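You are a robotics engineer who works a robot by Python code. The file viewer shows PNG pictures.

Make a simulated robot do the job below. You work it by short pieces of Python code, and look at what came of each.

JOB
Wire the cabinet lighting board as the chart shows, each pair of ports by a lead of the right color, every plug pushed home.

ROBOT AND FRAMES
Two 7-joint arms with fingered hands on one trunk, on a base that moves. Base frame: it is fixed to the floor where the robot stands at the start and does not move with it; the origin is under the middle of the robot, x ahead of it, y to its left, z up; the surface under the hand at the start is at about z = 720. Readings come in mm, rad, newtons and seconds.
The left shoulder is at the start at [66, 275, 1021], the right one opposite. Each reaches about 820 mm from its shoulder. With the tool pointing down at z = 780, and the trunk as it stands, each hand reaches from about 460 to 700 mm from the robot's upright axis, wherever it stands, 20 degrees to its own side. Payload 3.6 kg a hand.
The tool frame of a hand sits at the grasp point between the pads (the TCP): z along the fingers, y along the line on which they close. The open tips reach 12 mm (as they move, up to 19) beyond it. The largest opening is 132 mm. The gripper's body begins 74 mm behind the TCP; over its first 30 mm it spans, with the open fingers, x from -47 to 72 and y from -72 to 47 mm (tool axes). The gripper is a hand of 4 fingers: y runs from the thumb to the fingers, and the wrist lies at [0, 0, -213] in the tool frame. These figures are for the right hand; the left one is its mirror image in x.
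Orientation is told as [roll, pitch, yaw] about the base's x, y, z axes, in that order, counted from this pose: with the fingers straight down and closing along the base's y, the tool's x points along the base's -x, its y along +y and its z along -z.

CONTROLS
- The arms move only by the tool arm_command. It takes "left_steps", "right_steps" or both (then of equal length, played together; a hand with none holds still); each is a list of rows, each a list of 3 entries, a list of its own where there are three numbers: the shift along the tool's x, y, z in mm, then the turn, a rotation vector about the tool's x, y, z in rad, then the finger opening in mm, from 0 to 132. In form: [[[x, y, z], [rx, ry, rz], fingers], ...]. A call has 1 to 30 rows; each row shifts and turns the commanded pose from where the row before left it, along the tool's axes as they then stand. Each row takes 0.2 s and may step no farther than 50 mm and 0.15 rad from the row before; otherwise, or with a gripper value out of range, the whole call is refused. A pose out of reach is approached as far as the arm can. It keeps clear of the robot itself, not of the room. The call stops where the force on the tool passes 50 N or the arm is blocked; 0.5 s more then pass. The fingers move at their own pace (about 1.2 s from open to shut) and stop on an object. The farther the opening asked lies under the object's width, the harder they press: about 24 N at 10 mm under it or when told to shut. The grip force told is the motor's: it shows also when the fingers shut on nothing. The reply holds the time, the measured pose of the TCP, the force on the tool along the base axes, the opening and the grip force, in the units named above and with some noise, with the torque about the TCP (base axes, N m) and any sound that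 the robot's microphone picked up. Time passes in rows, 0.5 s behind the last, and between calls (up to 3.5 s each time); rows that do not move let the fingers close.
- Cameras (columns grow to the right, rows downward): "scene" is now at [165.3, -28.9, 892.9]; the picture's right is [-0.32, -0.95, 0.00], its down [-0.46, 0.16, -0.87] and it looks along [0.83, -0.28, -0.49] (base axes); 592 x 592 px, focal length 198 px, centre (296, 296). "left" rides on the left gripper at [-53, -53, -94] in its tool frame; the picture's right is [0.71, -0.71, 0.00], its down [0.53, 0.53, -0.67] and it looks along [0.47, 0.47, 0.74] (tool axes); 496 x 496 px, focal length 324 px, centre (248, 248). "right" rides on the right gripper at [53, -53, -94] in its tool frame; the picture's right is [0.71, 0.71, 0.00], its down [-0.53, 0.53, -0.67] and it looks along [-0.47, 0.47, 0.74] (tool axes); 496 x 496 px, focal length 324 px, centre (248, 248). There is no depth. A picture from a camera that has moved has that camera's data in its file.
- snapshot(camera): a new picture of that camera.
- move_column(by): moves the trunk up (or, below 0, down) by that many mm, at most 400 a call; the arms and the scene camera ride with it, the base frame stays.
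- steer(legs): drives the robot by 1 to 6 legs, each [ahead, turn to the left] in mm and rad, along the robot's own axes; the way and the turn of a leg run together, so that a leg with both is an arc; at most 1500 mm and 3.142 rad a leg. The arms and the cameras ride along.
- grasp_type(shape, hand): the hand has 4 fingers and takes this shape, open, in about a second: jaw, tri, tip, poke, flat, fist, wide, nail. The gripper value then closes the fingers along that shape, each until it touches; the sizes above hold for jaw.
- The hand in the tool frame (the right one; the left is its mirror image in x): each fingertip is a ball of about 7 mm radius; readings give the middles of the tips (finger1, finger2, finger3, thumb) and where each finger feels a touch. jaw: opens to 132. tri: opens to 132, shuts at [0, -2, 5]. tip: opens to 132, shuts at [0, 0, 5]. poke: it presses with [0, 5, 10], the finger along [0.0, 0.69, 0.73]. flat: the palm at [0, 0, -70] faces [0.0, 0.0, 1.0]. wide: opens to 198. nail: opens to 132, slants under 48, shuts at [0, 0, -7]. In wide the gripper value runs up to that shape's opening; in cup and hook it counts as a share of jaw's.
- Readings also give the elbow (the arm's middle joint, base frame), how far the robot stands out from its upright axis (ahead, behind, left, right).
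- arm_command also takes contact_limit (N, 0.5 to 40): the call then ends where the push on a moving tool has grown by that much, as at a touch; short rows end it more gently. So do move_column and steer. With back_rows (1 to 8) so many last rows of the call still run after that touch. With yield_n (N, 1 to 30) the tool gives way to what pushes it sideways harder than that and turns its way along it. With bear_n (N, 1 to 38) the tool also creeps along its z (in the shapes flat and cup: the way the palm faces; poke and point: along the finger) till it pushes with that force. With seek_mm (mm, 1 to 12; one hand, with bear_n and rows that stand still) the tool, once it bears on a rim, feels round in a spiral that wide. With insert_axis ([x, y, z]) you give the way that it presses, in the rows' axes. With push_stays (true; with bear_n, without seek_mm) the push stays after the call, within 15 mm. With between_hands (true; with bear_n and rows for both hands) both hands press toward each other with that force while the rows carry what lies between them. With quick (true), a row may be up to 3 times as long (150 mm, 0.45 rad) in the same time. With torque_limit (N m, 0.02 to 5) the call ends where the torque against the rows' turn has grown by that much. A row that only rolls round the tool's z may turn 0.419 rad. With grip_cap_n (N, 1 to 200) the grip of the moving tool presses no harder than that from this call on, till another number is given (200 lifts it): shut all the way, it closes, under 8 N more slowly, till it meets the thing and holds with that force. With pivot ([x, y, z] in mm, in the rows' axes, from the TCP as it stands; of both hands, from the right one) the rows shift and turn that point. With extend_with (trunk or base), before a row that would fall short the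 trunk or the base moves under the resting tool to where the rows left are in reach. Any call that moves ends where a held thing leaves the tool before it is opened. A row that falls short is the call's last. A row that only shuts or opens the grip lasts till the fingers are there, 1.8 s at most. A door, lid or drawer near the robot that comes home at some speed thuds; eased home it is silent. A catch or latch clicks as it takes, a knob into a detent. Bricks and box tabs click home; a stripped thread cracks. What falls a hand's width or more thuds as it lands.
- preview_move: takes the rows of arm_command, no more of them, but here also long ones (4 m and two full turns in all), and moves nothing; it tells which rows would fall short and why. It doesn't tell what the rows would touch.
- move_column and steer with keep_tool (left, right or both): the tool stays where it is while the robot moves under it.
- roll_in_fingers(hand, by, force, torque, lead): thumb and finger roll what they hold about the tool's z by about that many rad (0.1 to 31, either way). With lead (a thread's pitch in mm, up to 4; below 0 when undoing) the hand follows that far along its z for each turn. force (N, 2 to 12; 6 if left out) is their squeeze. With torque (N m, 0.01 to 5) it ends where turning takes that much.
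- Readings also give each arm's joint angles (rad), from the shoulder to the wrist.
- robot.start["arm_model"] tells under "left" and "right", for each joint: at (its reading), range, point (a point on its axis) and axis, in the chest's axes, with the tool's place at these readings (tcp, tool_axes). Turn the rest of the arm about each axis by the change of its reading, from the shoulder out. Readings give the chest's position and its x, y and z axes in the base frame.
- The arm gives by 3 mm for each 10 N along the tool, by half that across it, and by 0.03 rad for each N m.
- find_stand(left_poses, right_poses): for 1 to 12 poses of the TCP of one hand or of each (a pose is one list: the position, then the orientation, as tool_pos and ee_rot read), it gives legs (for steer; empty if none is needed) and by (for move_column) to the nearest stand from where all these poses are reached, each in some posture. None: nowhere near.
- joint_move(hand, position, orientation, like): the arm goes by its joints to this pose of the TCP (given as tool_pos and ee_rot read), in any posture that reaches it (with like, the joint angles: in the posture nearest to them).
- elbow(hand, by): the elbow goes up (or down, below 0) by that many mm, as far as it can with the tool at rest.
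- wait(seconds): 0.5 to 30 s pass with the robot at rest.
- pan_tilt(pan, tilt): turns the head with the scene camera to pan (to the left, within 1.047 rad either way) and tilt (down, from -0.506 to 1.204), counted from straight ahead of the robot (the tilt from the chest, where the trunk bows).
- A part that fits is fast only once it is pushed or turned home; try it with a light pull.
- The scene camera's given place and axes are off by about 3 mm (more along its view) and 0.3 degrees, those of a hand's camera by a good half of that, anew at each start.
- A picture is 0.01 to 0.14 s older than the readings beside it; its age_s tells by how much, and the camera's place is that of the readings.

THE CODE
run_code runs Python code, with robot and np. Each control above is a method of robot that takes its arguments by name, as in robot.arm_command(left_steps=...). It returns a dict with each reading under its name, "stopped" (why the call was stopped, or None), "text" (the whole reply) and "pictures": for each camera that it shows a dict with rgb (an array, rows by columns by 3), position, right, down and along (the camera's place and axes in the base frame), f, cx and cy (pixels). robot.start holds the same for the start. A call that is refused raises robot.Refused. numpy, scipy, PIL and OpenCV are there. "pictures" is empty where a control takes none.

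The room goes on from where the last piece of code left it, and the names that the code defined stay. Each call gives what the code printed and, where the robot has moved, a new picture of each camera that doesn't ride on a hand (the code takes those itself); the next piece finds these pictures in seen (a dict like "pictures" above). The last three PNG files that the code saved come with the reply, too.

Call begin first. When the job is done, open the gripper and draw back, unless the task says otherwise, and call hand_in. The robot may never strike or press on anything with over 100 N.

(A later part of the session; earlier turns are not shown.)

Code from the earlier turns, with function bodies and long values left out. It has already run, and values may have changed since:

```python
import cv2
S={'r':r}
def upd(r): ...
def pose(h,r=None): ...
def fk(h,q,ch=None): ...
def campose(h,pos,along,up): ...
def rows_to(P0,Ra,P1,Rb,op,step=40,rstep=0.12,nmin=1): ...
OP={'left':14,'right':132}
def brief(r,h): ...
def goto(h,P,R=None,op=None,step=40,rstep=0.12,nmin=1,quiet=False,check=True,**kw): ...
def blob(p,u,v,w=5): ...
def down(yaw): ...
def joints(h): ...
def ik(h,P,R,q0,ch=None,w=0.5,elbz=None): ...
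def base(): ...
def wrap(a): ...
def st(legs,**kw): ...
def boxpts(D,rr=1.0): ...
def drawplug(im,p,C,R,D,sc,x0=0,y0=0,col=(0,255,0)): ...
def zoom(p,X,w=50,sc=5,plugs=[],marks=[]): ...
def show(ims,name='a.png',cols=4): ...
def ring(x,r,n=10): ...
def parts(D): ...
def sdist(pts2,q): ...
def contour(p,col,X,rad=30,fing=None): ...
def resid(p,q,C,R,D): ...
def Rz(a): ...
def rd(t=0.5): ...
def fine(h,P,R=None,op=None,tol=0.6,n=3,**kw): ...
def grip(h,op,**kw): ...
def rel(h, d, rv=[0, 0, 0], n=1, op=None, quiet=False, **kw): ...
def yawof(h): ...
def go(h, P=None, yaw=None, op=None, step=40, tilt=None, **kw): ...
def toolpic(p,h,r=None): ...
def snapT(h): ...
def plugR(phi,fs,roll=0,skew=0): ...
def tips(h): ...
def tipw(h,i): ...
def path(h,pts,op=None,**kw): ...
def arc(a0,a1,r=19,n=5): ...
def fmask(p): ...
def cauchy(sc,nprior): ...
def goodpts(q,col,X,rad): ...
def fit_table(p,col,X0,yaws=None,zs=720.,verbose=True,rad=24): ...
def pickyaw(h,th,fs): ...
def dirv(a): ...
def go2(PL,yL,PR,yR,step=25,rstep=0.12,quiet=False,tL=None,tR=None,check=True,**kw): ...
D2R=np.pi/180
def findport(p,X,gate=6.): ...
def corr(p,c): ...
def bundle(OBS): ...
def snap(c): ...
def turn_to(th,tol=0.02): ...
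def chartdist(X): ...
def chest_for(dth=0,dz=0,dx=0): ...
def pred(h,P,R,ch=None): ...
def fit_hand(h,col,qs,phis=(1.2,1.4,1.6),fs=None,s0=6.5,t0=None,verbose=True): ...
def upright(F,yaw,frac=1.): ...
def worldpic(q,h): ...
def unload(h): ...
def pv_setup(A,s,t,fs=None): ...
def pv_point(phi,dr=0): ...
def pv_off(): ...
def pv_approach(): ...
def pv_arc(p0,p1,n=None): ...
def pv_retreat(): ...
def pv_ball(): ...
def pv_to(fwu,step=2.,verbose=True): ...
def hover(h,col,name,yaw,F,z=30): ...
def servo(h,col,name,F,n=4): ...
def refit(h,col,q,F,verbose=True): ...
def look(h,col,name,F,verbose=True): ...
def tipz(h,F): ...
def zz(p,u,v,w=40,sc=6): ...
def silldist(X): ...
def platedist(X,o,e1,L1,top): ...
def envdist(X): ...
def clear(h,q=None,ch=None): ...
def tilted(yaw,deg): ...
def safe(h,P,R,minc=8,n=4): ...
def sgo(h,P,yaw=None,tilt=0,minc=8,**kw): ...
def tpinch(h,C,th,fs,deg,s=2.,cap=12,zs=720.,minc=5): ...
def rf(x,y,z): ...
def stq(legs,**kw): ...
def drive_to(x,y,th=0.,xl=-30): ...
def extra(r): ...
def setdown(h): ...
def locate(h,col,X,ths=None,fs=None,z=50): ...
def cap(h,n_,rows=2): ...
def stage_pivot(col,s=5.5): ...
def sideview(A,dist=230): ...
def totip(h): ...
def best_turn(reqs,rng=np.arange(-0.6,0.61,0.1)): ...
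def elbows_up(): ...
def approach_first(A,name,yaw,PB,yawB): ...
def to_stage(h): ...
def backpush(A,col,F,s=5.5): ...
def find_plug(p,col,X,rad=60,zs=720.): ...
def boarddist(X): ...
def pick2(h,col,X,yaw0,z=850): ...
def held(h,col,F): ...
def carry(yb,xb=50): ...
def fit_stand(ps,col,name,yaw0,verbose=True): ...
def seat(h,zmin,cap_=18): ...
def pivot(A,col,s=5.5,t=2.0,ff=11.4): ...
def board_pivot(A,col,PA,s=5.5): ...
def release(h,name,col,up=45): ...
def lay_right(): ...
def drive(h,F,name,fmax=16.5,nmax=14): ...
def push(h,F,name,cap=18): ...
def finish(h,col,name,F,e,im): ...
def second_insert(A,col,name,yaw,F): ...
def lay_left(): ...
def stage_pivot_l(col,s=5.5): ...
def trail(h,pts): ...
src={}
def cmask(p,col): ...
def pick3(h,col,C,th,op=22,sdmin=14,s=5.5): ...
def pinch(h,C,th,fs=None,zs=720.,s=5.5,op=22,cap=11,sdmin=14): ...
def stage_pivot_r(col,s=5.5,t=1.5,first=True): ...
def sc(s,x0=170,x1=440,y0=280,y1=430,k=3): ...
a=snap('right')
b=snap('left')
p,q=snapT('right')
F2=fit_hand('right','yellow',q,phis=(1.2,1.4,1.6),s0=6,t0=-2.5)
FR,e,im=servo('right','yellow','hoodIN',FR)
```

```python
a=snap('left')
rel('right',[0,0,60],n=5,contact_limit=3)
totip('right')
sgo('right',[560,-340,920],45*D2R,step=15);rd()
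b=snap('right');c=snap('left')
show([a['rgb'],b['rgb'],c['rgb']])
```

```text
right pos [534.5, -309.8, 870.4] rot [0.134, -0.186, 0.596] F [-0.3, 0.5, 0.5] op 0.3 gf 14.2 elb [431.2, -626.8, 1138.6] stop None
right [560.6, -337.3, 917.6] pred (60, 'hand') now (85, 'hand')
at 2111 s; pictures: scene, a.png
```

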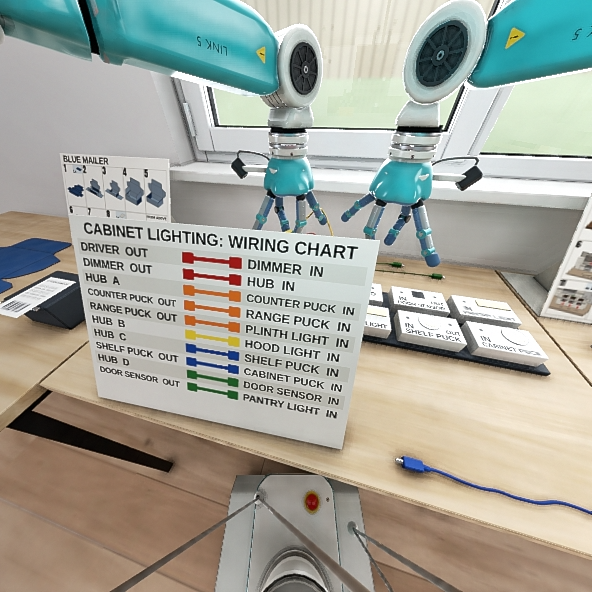

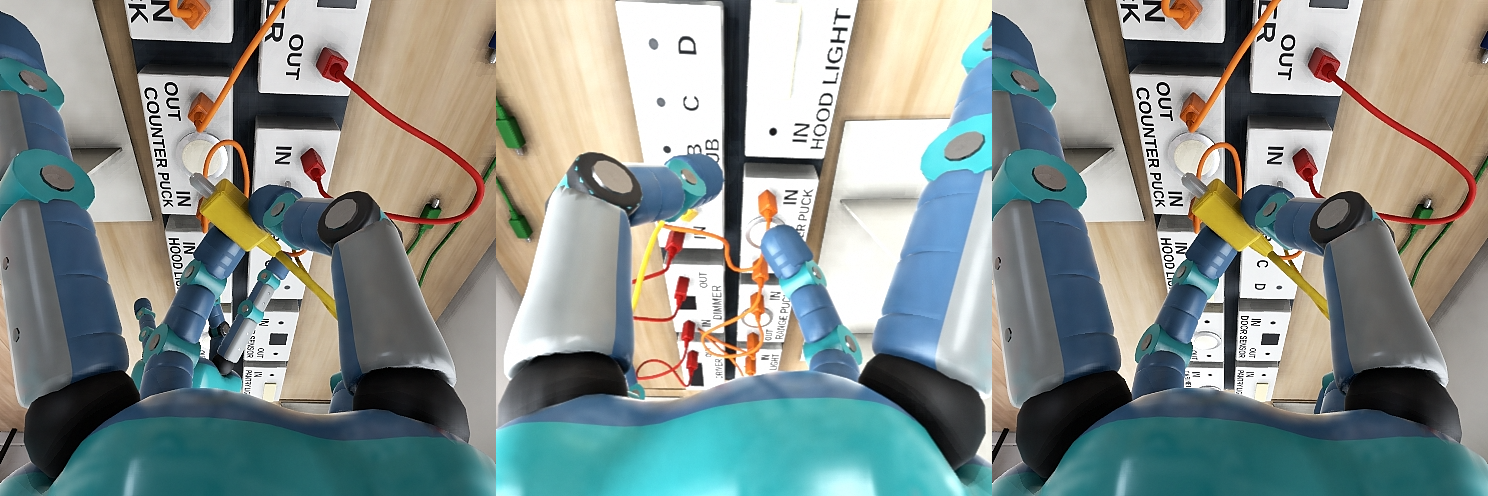

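```python
sgo('right',[600,-350,900],20*D2R,step=15);rd()
b=snap('right')
sgo('right',[580,-360,900],70*D2R,step=15);rd()
c=snap('right')
show([cv2.resize(x['rgb'],None,fx=1.6,fy=1.6,interpolation=cv2.INTER_CUBIC) for x in (b,c)])
```

```text
right [599.2, -350.5, 901.2] pred (95, 'hand') now (120, 'fing')
right [581.2, -361.1, 900.6] pred (110, 'hand') now (110, 'hand')
at 2115 s; pictures: scene, a.png
```

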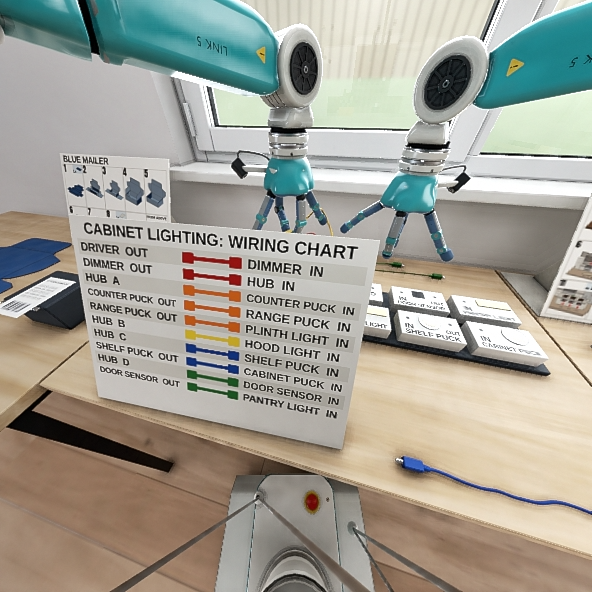

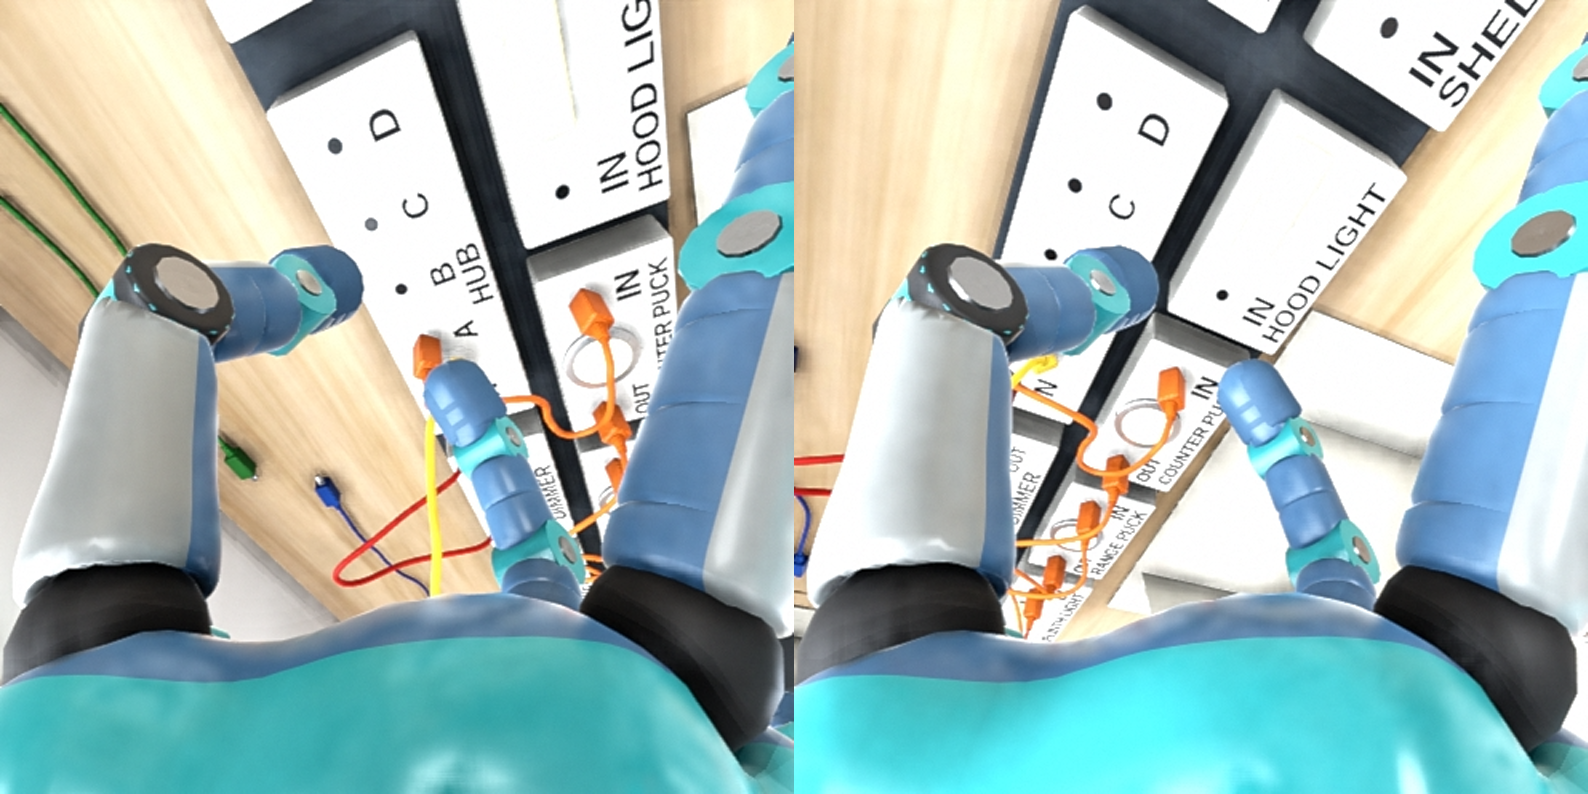

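```python
sgo('right',[560,-470,1000],45*D2R,step=20)
r=rel('left',[15,-25,110],n=14,contact_limit=2.5)
a=snap('scene');b=snap('right')
r=rel('left',[0,-20,100],n=12,contact_limit=2.5)
c=snap('scene')
show([sc(a,150,450,60,330,2),sc(c,150,450,0,270,2),b['rgb']])
```

```text
right [559.4, -469.5, 999.8] pred (118, 'hand') now (175, 'fing')
left pos [593.8, -187.2, 1023.9] rot [0.003, -0.004, 2.351] F [0.1, 0.1, -0.2] op 10.0 gf 10.3 elb [346.8, -34.7, 1237.7] stop None
left pos [591.2, -205.3, 1107.5] rot [0.002, -0.004, 2.351] F [-0.8, 0.2, -1.2] op 10.0 gf 11.4 elb [337.1, -71.1, 1283.7] stop None
at 2127 s; pictures: scene, a.png
```

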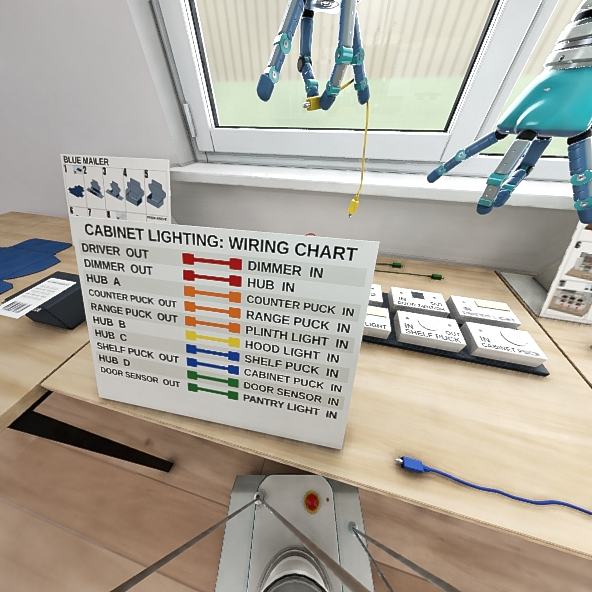

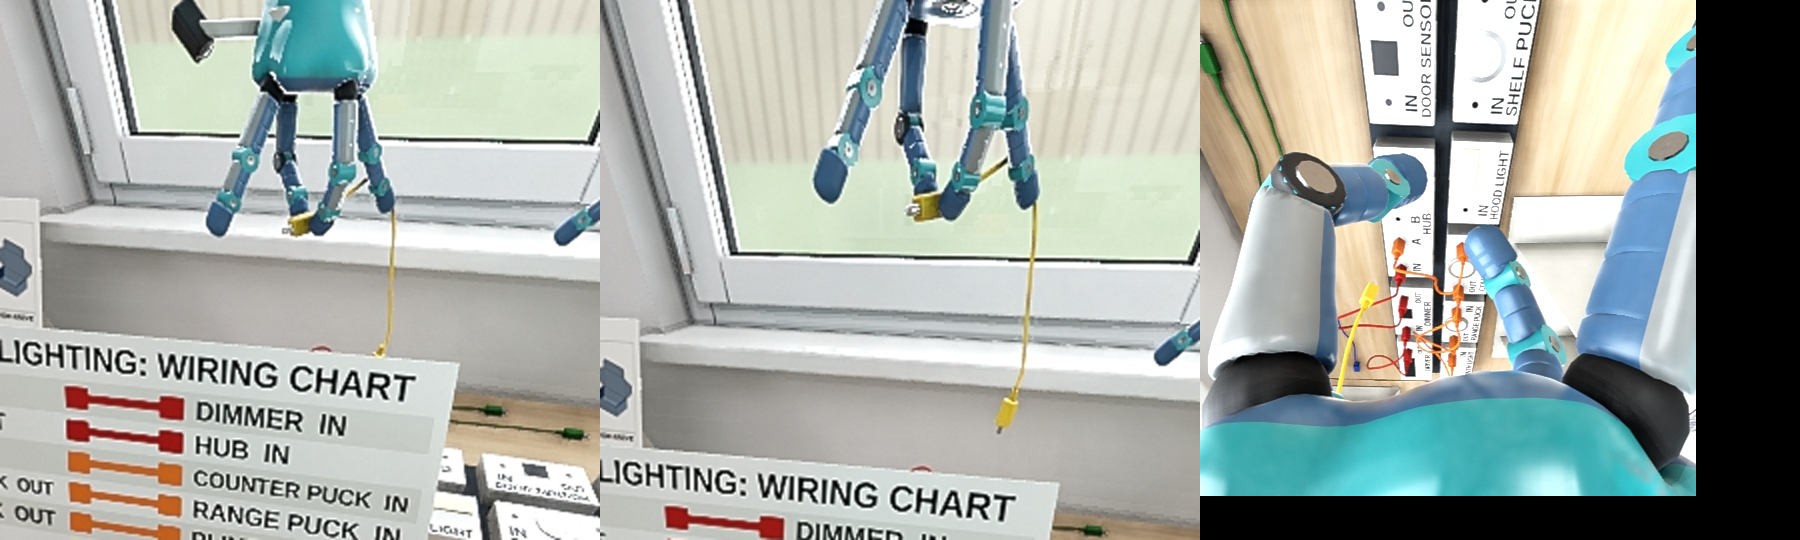

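```python
sgo('right',[520,-480,1090],45*D2R,step=20)
upd(robot.move_column(by=170.))
print(pose('left')[0],pose('right')[0])
go2(rf(450,140,1300),135*D2R,rf(450,-200,1280),45*D2R,quiet=True,step=12)
a=snap('scene')
to_stage('left')
sgo('left',[340,-620,1040],110*D2R,step=8);rd(3)
b=snap('scene');show([a['rgb'],b['rgb'],snap('left')['rgb']])
```

```text
right [518.7, -481.8, 1091.3] pred (174, 'fing') now (191, 'fing')
[ 591.9 -206.4 1138.1] [ 519.3 -480.8 1120.2]
base [ -31.2   -563.6     -0.002]
right [299.3, -876.5, 1282.0] pred (448, 'fing') now (545, 'fing')
left [343.2, -575.0, 1229.0] pred (307, 'fing') now (330, 'fing')
left [340.4, -619.3, 1038.1] pred (251, 'fing') now (252, 'fing')
at 2173 s; pictures: scene, a.png
```

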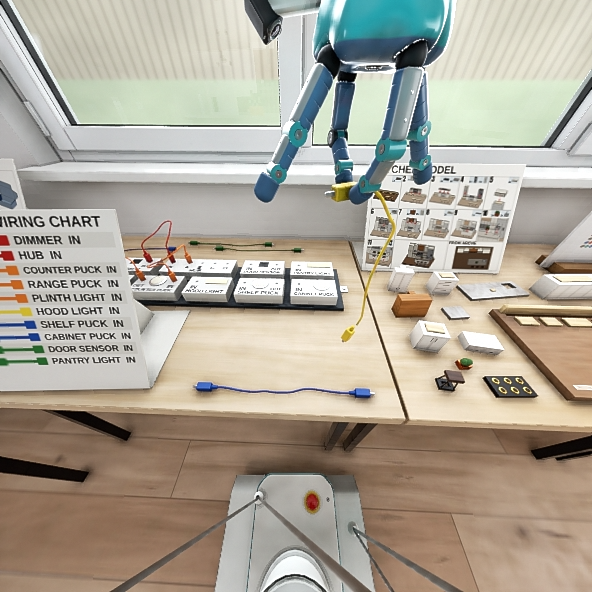

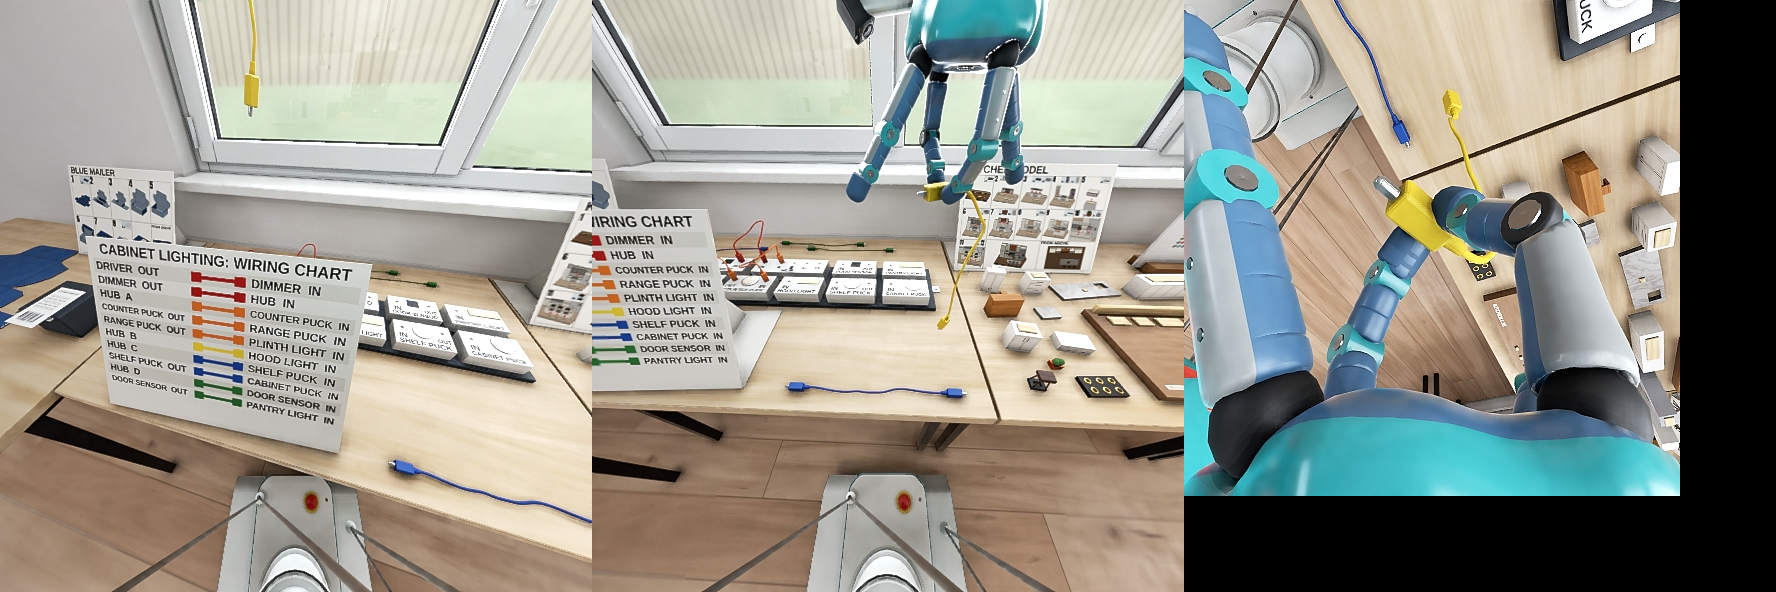

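```python
lay_left()
setdown('left');totip('left');rd()
P=pose('left')[0]
C,th,im=locate('left','yellow',P[:2]+[0,6]);show([im,sc(snap('scene'))])
```

```text
left [341.1, -650.8, 1020.2] pred (251, 'fing') now (261, 'fing')
left [339.1, -650.9, 990.7] pred (248, 'upper') now (250, 'upper')
left [337.6, -615.3, 949.2] pred (216, 'fing') now (217, 'fing')
left [336.8, -534.2, 880.8] pred (131, 'fing') now (130, 'fing')
left [335.1, -472.0, 819.2] pred (63, 'fing') now (64, 'fing')
left [333.1, -435.5, 800.7] pred (31, 'fing') now (29, 'fing')
left pos [335.7, -435.3, 732.7] rot [0.005, -0.002, 1.569] F [0.4, 0.1, 1.9] op 10.2 gf 10.8 elb [305.0, -216.1, 1134.4] stop stopped in row 5 (left hand): the force on the tool changed by as much as was asked; the commanded pose now lies on the row's line, as far along as the tool got
left pos [335.8, -433.4, 730.3] rot [0.005, -0.002, 1.569] F [-0.2, 0.4, 0.1] op 26.3 gf 0.2 elb [302.2, -215.9, 1134.0] stop None
  tips [[-91.2, 0.8, -5.9], [0.2, 11.9, 2.4], [91.3, 0.0, -4.5], [0.2, -16.5, 3.3]] None
yellow at 334.9 -434.5 dir 128.1 score 125/144
at 2205 s; pictures: scene, a.png
```

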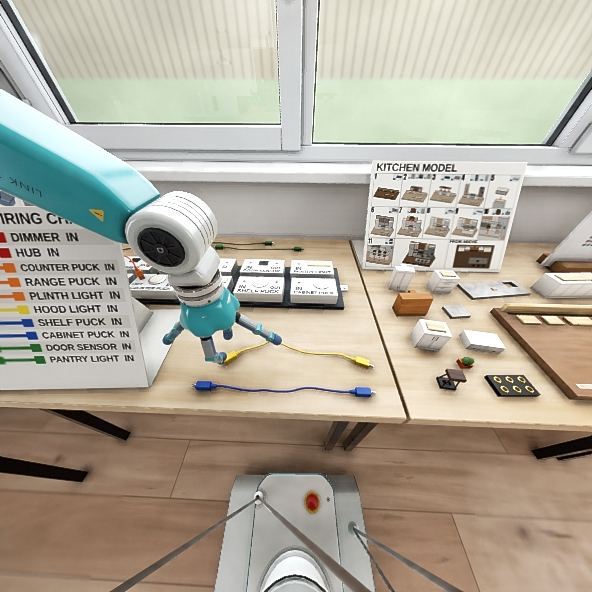

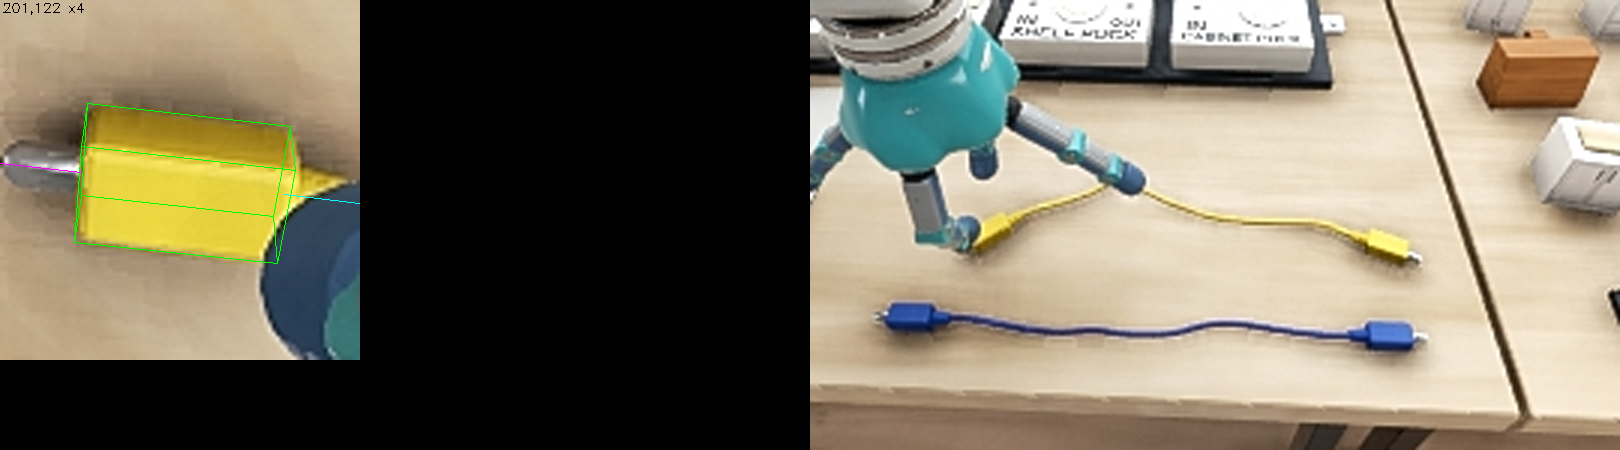

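```python
def stage_pivot_l(col,s=5.5,t=1.5,y=-535):
    sgo('left',[350,y+45,815],135*D2R,step=15);sgo('left',[365,y,830],180*D2R,step=12)
    sgo('right',[270,y-195,1080],45*D2R);sgo('right',[260,y-165,910],45*D2R)
    if S['r']['right_shape']!='wide': upd(robot.grasp_type(shape='wide',hand='right'))
    OP['right']=198;rd()
    return pivot('left',col,s,t)
sgo('right',[270,-760,1080],45*D2R)
FL,ims=pick3('left','yellow',C,th)
FL,ims2=stage_pivot_l('yellow',FL['x'][1])
show(ims+ims2);print(FL['phi']/D2R,FL['score'])
```

```text
right [272.8, -759.7, 1080.2] pred (394, 'fing') now (393, 'fing')
left [336.3, -438.2, 830.8] pred (20, 'fing') now (39, 'cam')
left [343.0, -435.3, 772.5] pred (24, 'cam') now (22, 'cam')
yellow at 335.4 -435.0 dir 126.5 score 132/221
left pos [338.6, -439.2, 732.3] rot [0.004, -0.002, 2.202] F [0.5, -0.8, 1.5] op 22.9 gf 0.1 elb [299.1, -210.5, 1122.1] stop stopped in row 7 (left hand): the force on the tool changed by as much as was asked; the commanded pose now lies on the row's line, as far along as the tool got
down [338.6, -439.2, 732.3] target [ 338.7 -439.4  730. ] [None, [2.2, 15.4, 13.0], None, [1.4, -18.6, 12.6]]
left pos [338.5, -440.0, 732.5] rot [0.004, -0.002, 2.202] F [0.7, 0.1, 1.6] op 10.2 gf 2.8 elb [296.6, -212.6, 1118.6] stop None
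  tips [[-91.1, -0.1, -5.2], [0.1, 11.9, 4.7], [90.7, 0.0, -5.3], [0.4, -12.0, 4.8]] [None, [0.4, 7.3, 6.2], None, [0.1, -8.6, 7.1]]
 tip z 727.9 Fz 1.4
 tip z 727.6 Fz 2.3
 tip z 727.5 Fz 7.4
left pos [338.2, -439.6, 732.7] rot [0.004, -0.002, 2.202] F [0.7, 0.2, 5.1] op 10.4 gf 11.9 elb [296.5, -210.3, 1117.6] stop None
  tips [[-80.9, -0.3, 0.9], [-0.4, 11.5, 5.5], [80.8, 0.2, 2.2], [-0.2, -10.2, 3.8]] [None, [0.0, 6.8, 5.9], None, [-0.3, -6.4, 5.9]]
left phi 3.7 s 4.2 w -0.2 t -0.6 roll -2.2 skew 3.1 score 103/237 mid [-0.3  0.7  4.6] axis [-0.996  0.054  0.064] tip [-27.4   1.9   7. ]
left [350.5, -488.1, 814.8] pred (37, 'cam') now (78, 'cam')
left [364.8, -535.7, 830.4] pred (93, 'cam') now (100, 'fore')
right [271.9, -728.6, 1080.6] pred (366, 'fing') now (365, 'fing')
right [257.1, -704.2, 912.7] pred (314, 'fing') now (319, 'fing')
start ball [12.8  2.4 17.7] clear (99, 'fore') (216, 'fing')
end ball [ 12.   -0.5 -13.2] op 6.5
left phi 85.0 s 4.4 w -0.0 t -3.4 roll -1.9 skew -5.5 score 69/165 mid [-0.2  0.3  4. ] axis [-0.086 -0.096  0.992] tip [ 0.8 -2.4 31.5]
85.01598731418373 69.02966575015327
at 2248 s; pictures: scene, b.png, a.png
```

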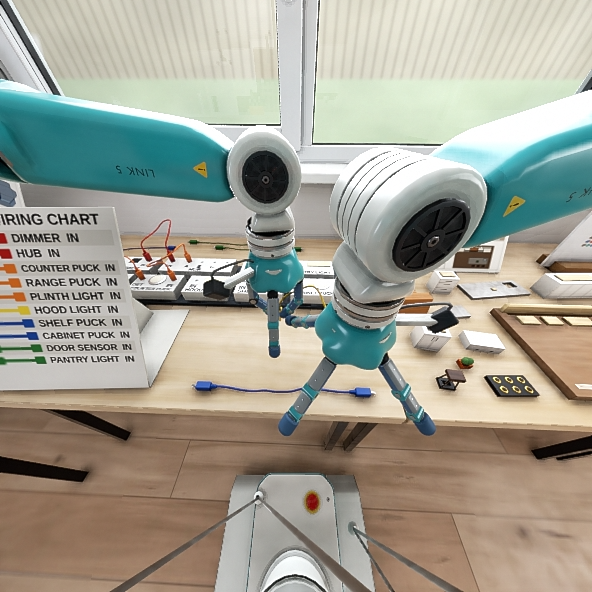

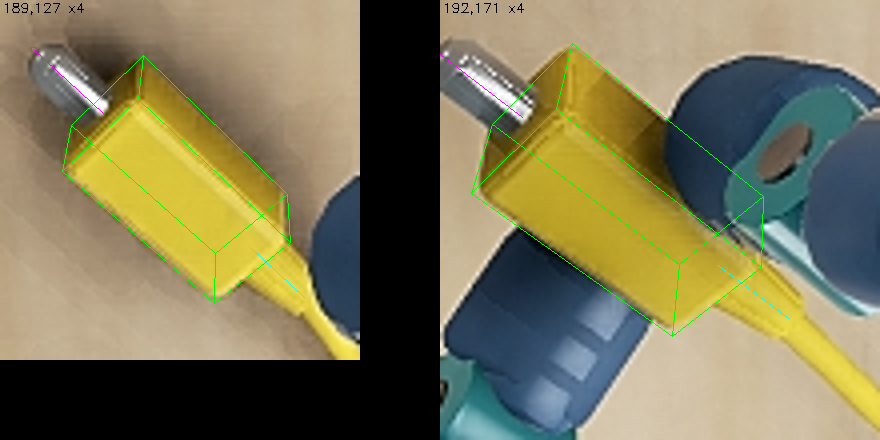

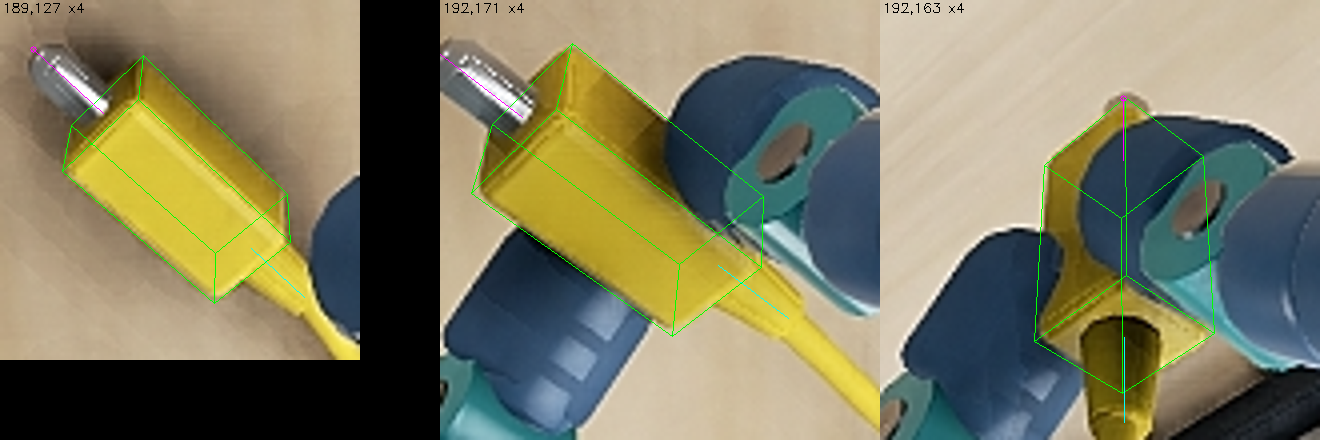

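```python
sgo('right',[265,-700,930],45*D2R,step=20)
sgo('left',[375,-520,820],135*D2R,step=10)
sgo('left',[382,-520,790],135*D2R,step=10)
s=snap('scene')
C,th,im=pick2('right','yellow',[325,-688],72*D2R,z=860)
show([im,snap('right')['rgb']])
```

```text
right [264.4, -698.8, 929.2] pred (254, 'fing') now (312, 'fing')
left [376.0, -519.7, 819.2] pred (94, 'fore') now (94, 'fore')
left [381.6, -522.5, 792.0] pred (83, 'fore') now (85, 'fore')
right [316.0, -683.9, 860.9] pred (272, 'fing') now (275, 'fing')
found [ 343.723 -669.386  726.   ]
yellow at 342.8 -670.5 dir -131.3 score 110/185
at 2258 s; pictures: scene, a.png
```

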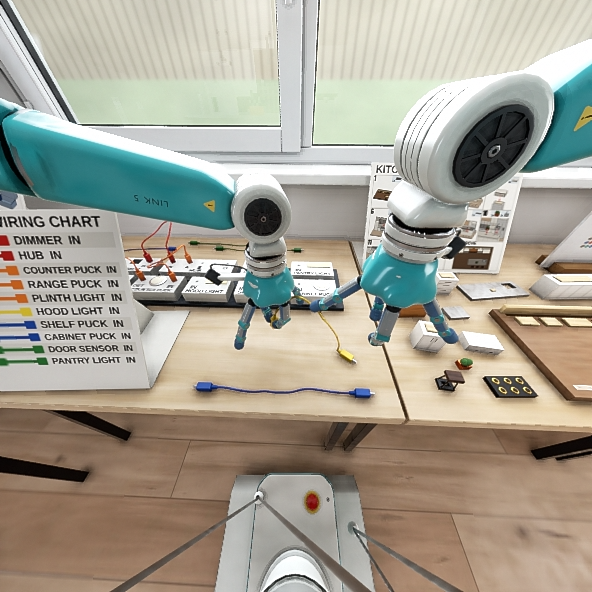

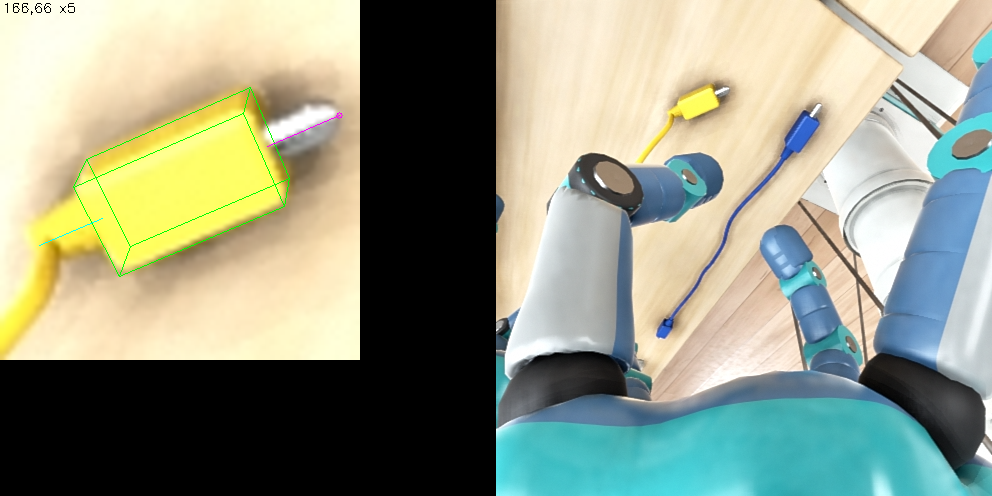

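```python
sgo('left',[368,-500,788],135*D2R,step=6)
FR,ims=pick3('right','yellow',C,th)
FL=held('left','yellow',FL)
```

```text
left [367.6, -498.6, 785.7] pred (79, 'fore') now (80, 'fore')
right [346.1, -664.5, 861.3] pred (273, 'fing') now (276, 'fing')
right [346.2, -667.0, 772.9] pred (279, 'fing') now (280, 'fing')
yellow at 341.2 -668.8 dir -130.7 score 114/207
right pos [344.8, -664.0, 733.1] rot [-0.005, -0.004, 0.858] F [-0.1, 0.7, 1.6] op 21.8 gf 0.1 elb [279.2, -914.0, 1080.0] stop stopped in row 8 (right hand): the force on the tool changed by as much as was asked; the commanded pose now lies on the row's line, as far along as the tool got
down [344.8, -664.0, 733.1] target [ 344.8 -664.7  730. ] [None, [0.4, 15.8, 13.0], None, [0.8, -19.1, 13.0]]
right pos [344.8, -663.9, 733.0] rot [-0.008, -0.003, 0.857] F [0.1, -1.2, 2.2] op 11.0 gf 2.7 elb [279.2, -914.0, 1080.0] stop None
  tips [[92.4, -0.1, -6.4], [0.5, 11.7, 5.0], [-93.6, -0.1, -6.7], [-0.2, -10.8, 4.7]] [None, [-0.5, 6.1, 5.4], None, [0.3, -9.6, 8.4]]
 tip z 728.1 Fz 2.3
 tip z 727.9 Fz 4.4
 tip z 727.9 Fz 6.9
right pos [344.3, -663.5, 731.3] rot [-0.007, -0.003, 0.859] F [0.8, -1.7, 7.2] op 11.5 gf 10.8 elb [280.7, -913.5, 1081.5] stop None
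  tips [[83.0, -0.3, -0.6], [-0.3, 11.2, 4.0], [-83.5, 0.7, 0.1], [-0.6, -9.6, 3.6]] [None, [-0.1, 7.7, 4.9], None, [0.1, -7.7, 6.7]]
right phi 3.4 s 6.7 w -0.2 t 0.4 roll -0.3 skew 1.8 score 112/254 mid [-0.4  0.8  3.8] axis [0.998 0.032 0.059] tip [29.2  1.6  5.9]
left refit phi 83.7 s 3.9 t -3.3 skew -7.2 score 84 (was 69) tip [ 0.2 -3.2 30.9]
at 2276 s; pictures: scene, b.png
```

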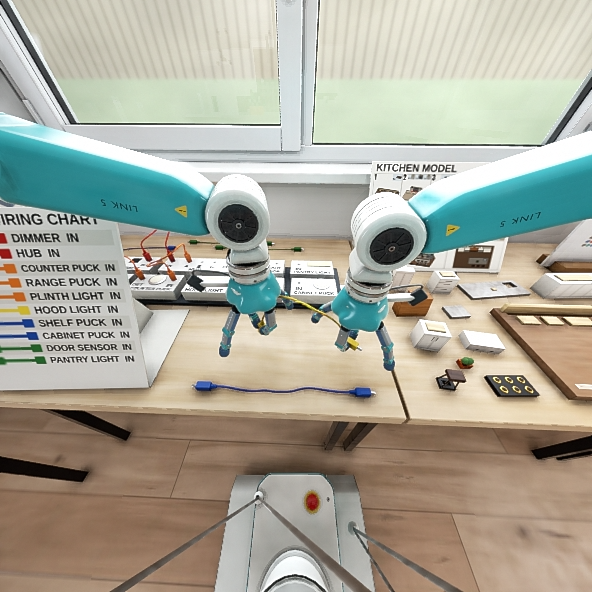

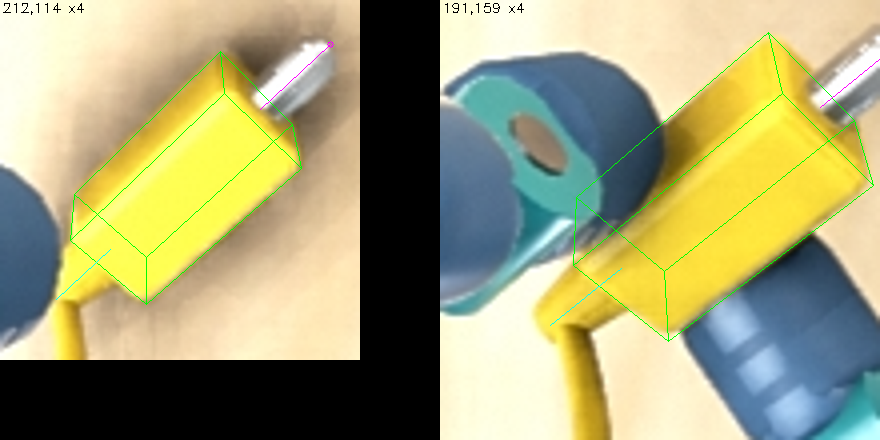

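```python
carry(-370)
approach_first('left','hoodIN',135*D2R,[575,-468,855],45*D2R)
FL=held('left','yellow',FL)
hover('left','yellow','hoodIN',135*D2R,FL)
assert S['r']['left_opening']>2
FL,e,im=servo('left','yellow','hoodIN',FL)
show([im,snap('left')['rgb']]);print(e,clear('left'),S['r']['right_opening'],S['r']['left_opening'])
```

```text
left pos [404.7, -482.2, 884.4] rot [0.002, 0.003, 2.36] F [0.1, -1.1, -0.5] op 6.5 gf 13.8 elb [309.8, -215.8, 1151.3] stop stopped in row 4 (right hand): the held thing left the tool; the commanded pose is now the measured one
right pos [398.2, -657.3, 880.7] rot [-0.003, -0.001, 0.804] F [0.1, -0.3, -0.1] op 0.2 gf 2.1 elb [306.6, -924.0, 1166.4] stop stopped in row 4 (right hand): the held thing left the tool; the commanded pose is now the measured one
elbows [317.0, -222.7, 1278.6] [308.3, -909.6, 1291.9]
base [  51.3   -337.2     -0.005]
turn -0.2 [((31, 'fore'), 0.0, 1.29), ((167, 'hand'), 0.0, 0.75)]
base [  48.    -325.2     -0.201] (128, 'fing') (211, 'fing')
(59, 'hand') (164, 'hand')
left refit phi 80.8 s 4.4 t -4.6 skew -6.3 score 72 (was 84) tip [-0.  -3.  31.7]
pred ((23, 'fore'), 0.0, 1.44)
clear (40, 'fore') (164, 'hand')
left refit phi 80.7 s 4.7 t -4.6 skew -5.4 score 82 (was 72) tip [-0.  -2.5 32. ]
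  hole seen [ 538.7 -307.9  762. ] tip [ 538.6 -307.5  774.5] err [  0.   -0.3 -12.5] axis [-0.02 -0.01 -1.  ]
[  0.042  -0.308 -12.544] (40, 'fore') 0.2 6.5
at 2312 s; pictures: scene, a.png
```

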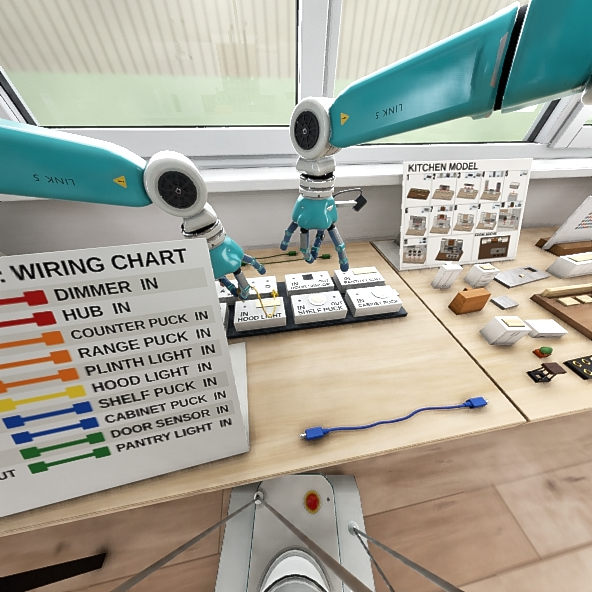

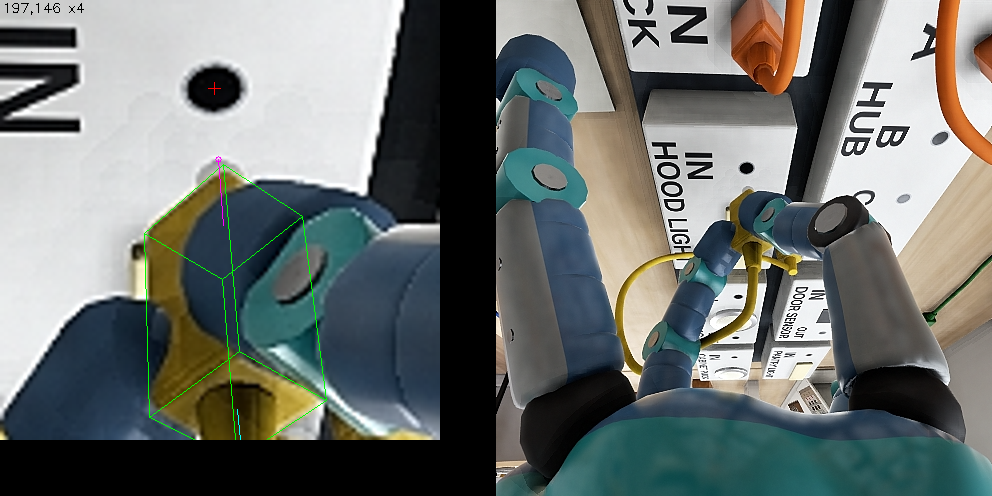

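```python
ok=finish('left','yellow','hoodIN',FL,e,im)
```

```text
left pos [534.0, -301.6, 790.5] rot [0.116, 0.159, 2.367] F [-1.2, 0.0, 2.9] op 6.5 gf 14.2 elb [428.1, -4.8, 1096.5] stop stopped in row 12 (left hand): the force on the tool changed by as much as was asked; the commanded pose now lies on the row's line, as far along as the tool got
first depth 3.1 [-1.61, -0.13, 2.91]
['4.2/-1.8,-0.8,4.3', '5.7/-1.2,0.6,6.4', '6.6/-1.4,1.1,7.4', '6.7/-1.5,1.2,9.4', '7.9/-2.0,0.9,11.0', '10.6/-1.3,1.1,7.9 snap', '10.7/-1.8,1.4,10.6', '11.1/-1.8,1.8,13.7'] snap True
unloaded [-0.13 -2.51 -0.18] [534.6, -303.5, 783.0]
hoodIN tilt [-0.9  0.2] yaw 136 gap 1.4 off [-0.6 -1.6] score 125
(52, 'hand') ['driverOUT', 'dimIN', 'dimOUT', 'hubIN', 'counterIN', 'hubA', 'counterOUT', 'rangeIN', 'plinthIN', 'rangeOUT', 'hoodIN']
at 2331 s; pictures: scene, a.png
```

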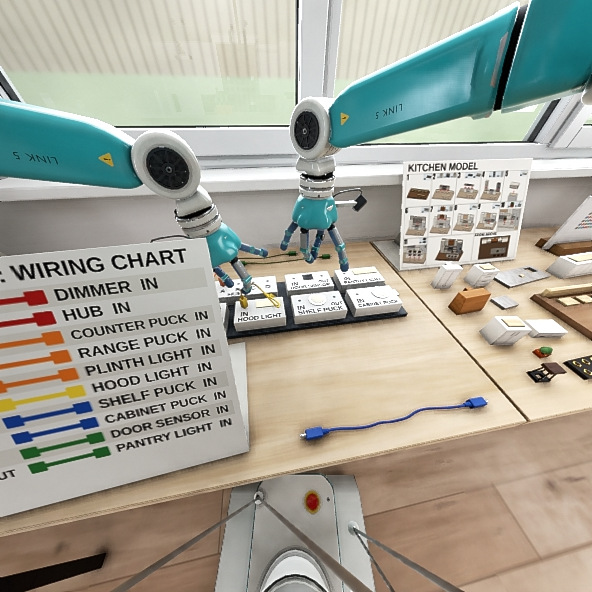

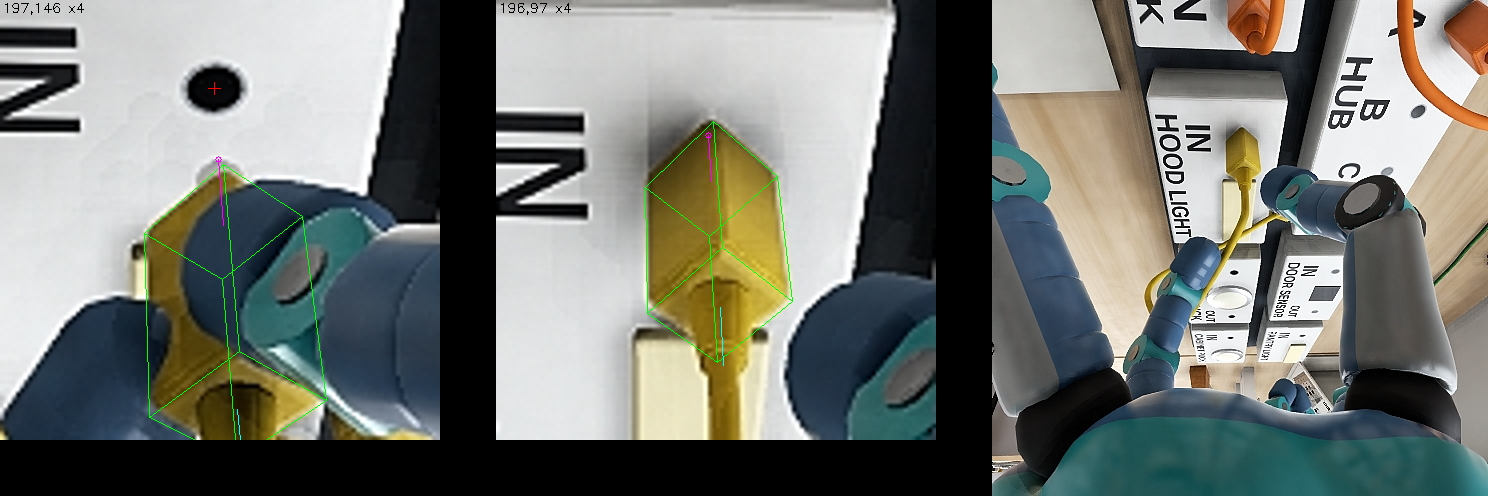

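```python
rel('left',[5,0,70],n=7,contact_limit=3)
sgo('left',[570,-270,960],135*D2R,step=15);rd()
a=snap('left')
sgo('left',[560,-150,1060],135*D2R,step=20)
totip('right')
sgo('right',[570,-400,880],45*D2R,step=15);rd()
b=snap('right')
show([cv2.resize(x['rgb'],None,fx=1.6,fy=1.6,interpolation=cv2.INTER_CUBIC) for x in (a,b)])
```

```text
left pos [539.5, -302.3, 898.9] rot [0.116, 0.161, 2.368] F [0.0, 0.4, 0.1] op 26.9 gf 0.0 elb [441.3, 10.5, 1148.2] stop None
left [569.9, -270.7, 959.0] pred (60, 'fing') now (62, 'fing')
left [561.4, -149.1, 1060.9] pred (58, 'fing') now (98, 'fing')
right [570.8, -399.3, 881.4] pred (119, 'hand') now (120, 'hand')
at 2341 s; pictures: scene, a.png
```

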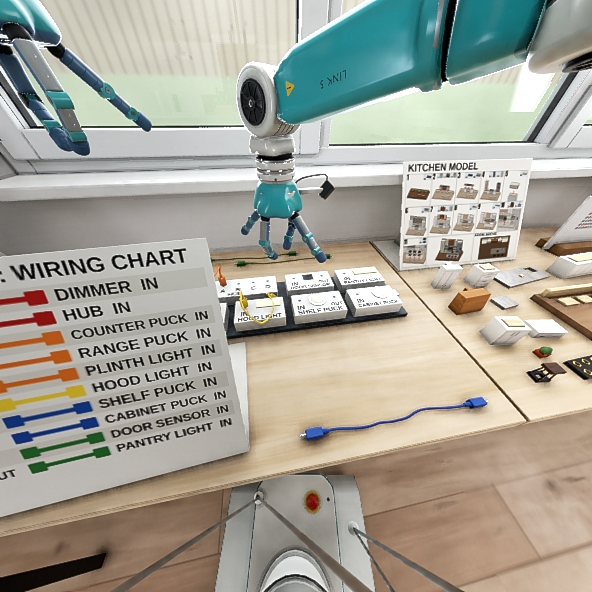

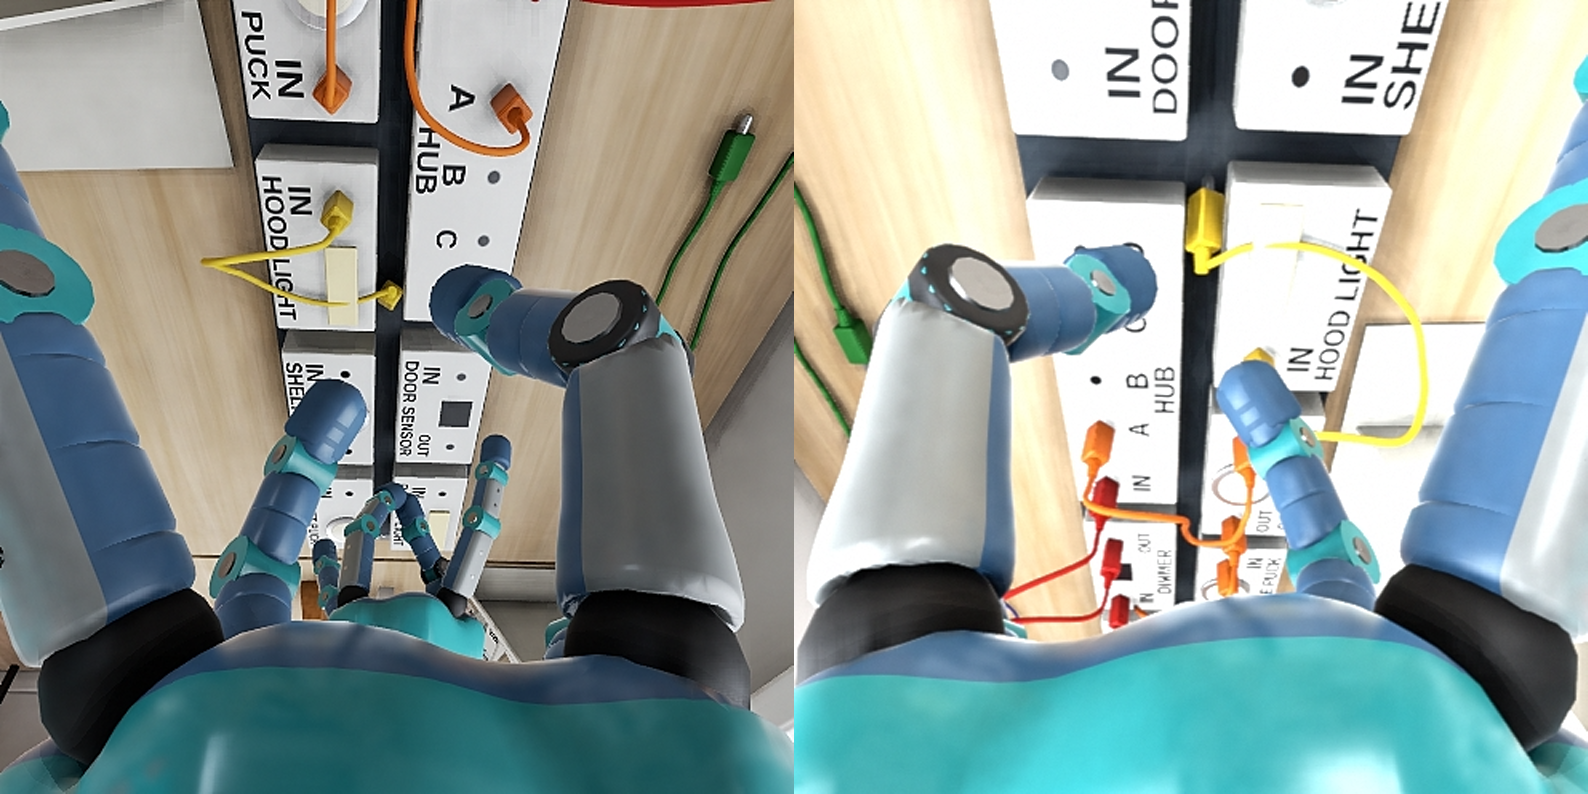

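```python
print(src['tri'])
pa,pb=a,b
sgo('right',[570,-395,880],100*D2R,step=15);rd();pc=snap('right')
sgo('right',[575,-385,880],-5*D2R,step=15);rd();pd=snap('right')
X0=np.array([570,-385,755.])
show([zoom(p,X0,55,5,[]) for p in (pa,pb,pc,pd)])
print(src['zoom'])
```

```text
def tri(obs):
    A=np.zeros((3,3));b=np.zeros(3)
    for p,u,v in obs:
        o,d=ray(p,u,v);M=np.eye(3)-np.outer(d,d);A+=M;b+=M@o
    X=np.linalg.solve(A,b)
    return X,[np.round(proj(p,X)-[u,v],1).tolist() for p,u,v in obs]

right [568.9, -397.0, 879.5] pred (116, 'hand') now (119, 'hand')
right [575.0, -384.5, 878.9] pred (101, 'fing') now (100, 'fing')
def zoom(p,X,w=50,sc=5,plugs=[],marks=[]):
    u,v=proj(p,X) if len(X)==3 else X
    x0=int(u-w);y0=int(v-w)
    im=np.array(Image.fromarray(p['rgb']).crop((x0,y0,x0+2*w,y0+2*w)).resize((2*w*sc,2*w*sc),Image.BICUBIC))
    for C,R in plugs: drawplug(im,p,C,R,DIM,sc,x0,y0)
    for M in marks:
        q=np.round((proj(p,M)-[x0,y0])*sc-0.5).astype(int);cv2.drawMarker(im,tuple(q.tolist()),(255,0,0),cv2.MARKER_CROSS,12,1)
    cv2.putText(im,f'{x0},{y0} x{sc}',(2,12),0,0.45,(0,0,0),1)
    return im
at 2348 s; pictures: scene
```

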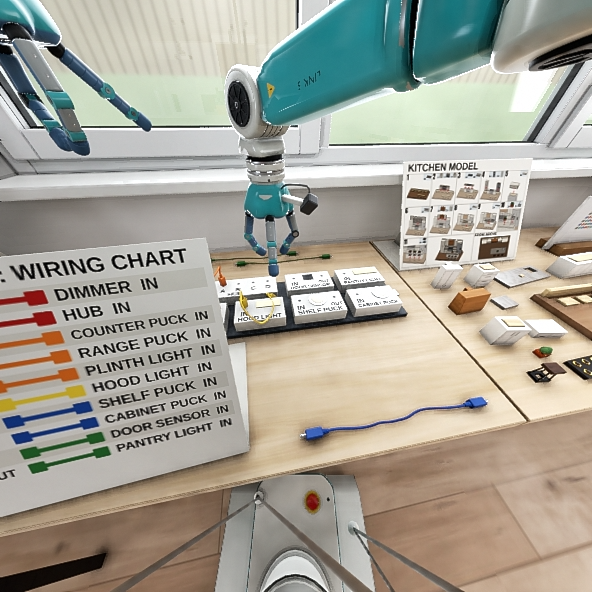

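```python
Z=[zoom(p,X0,55,5,[]) for p in (pa,pb,pc,pd)]
show([np.vstack([np.hstack(Z[:2]),np.hstack(Z[2:])])])
```

```text
at 2348 s; pictures: a.png
```

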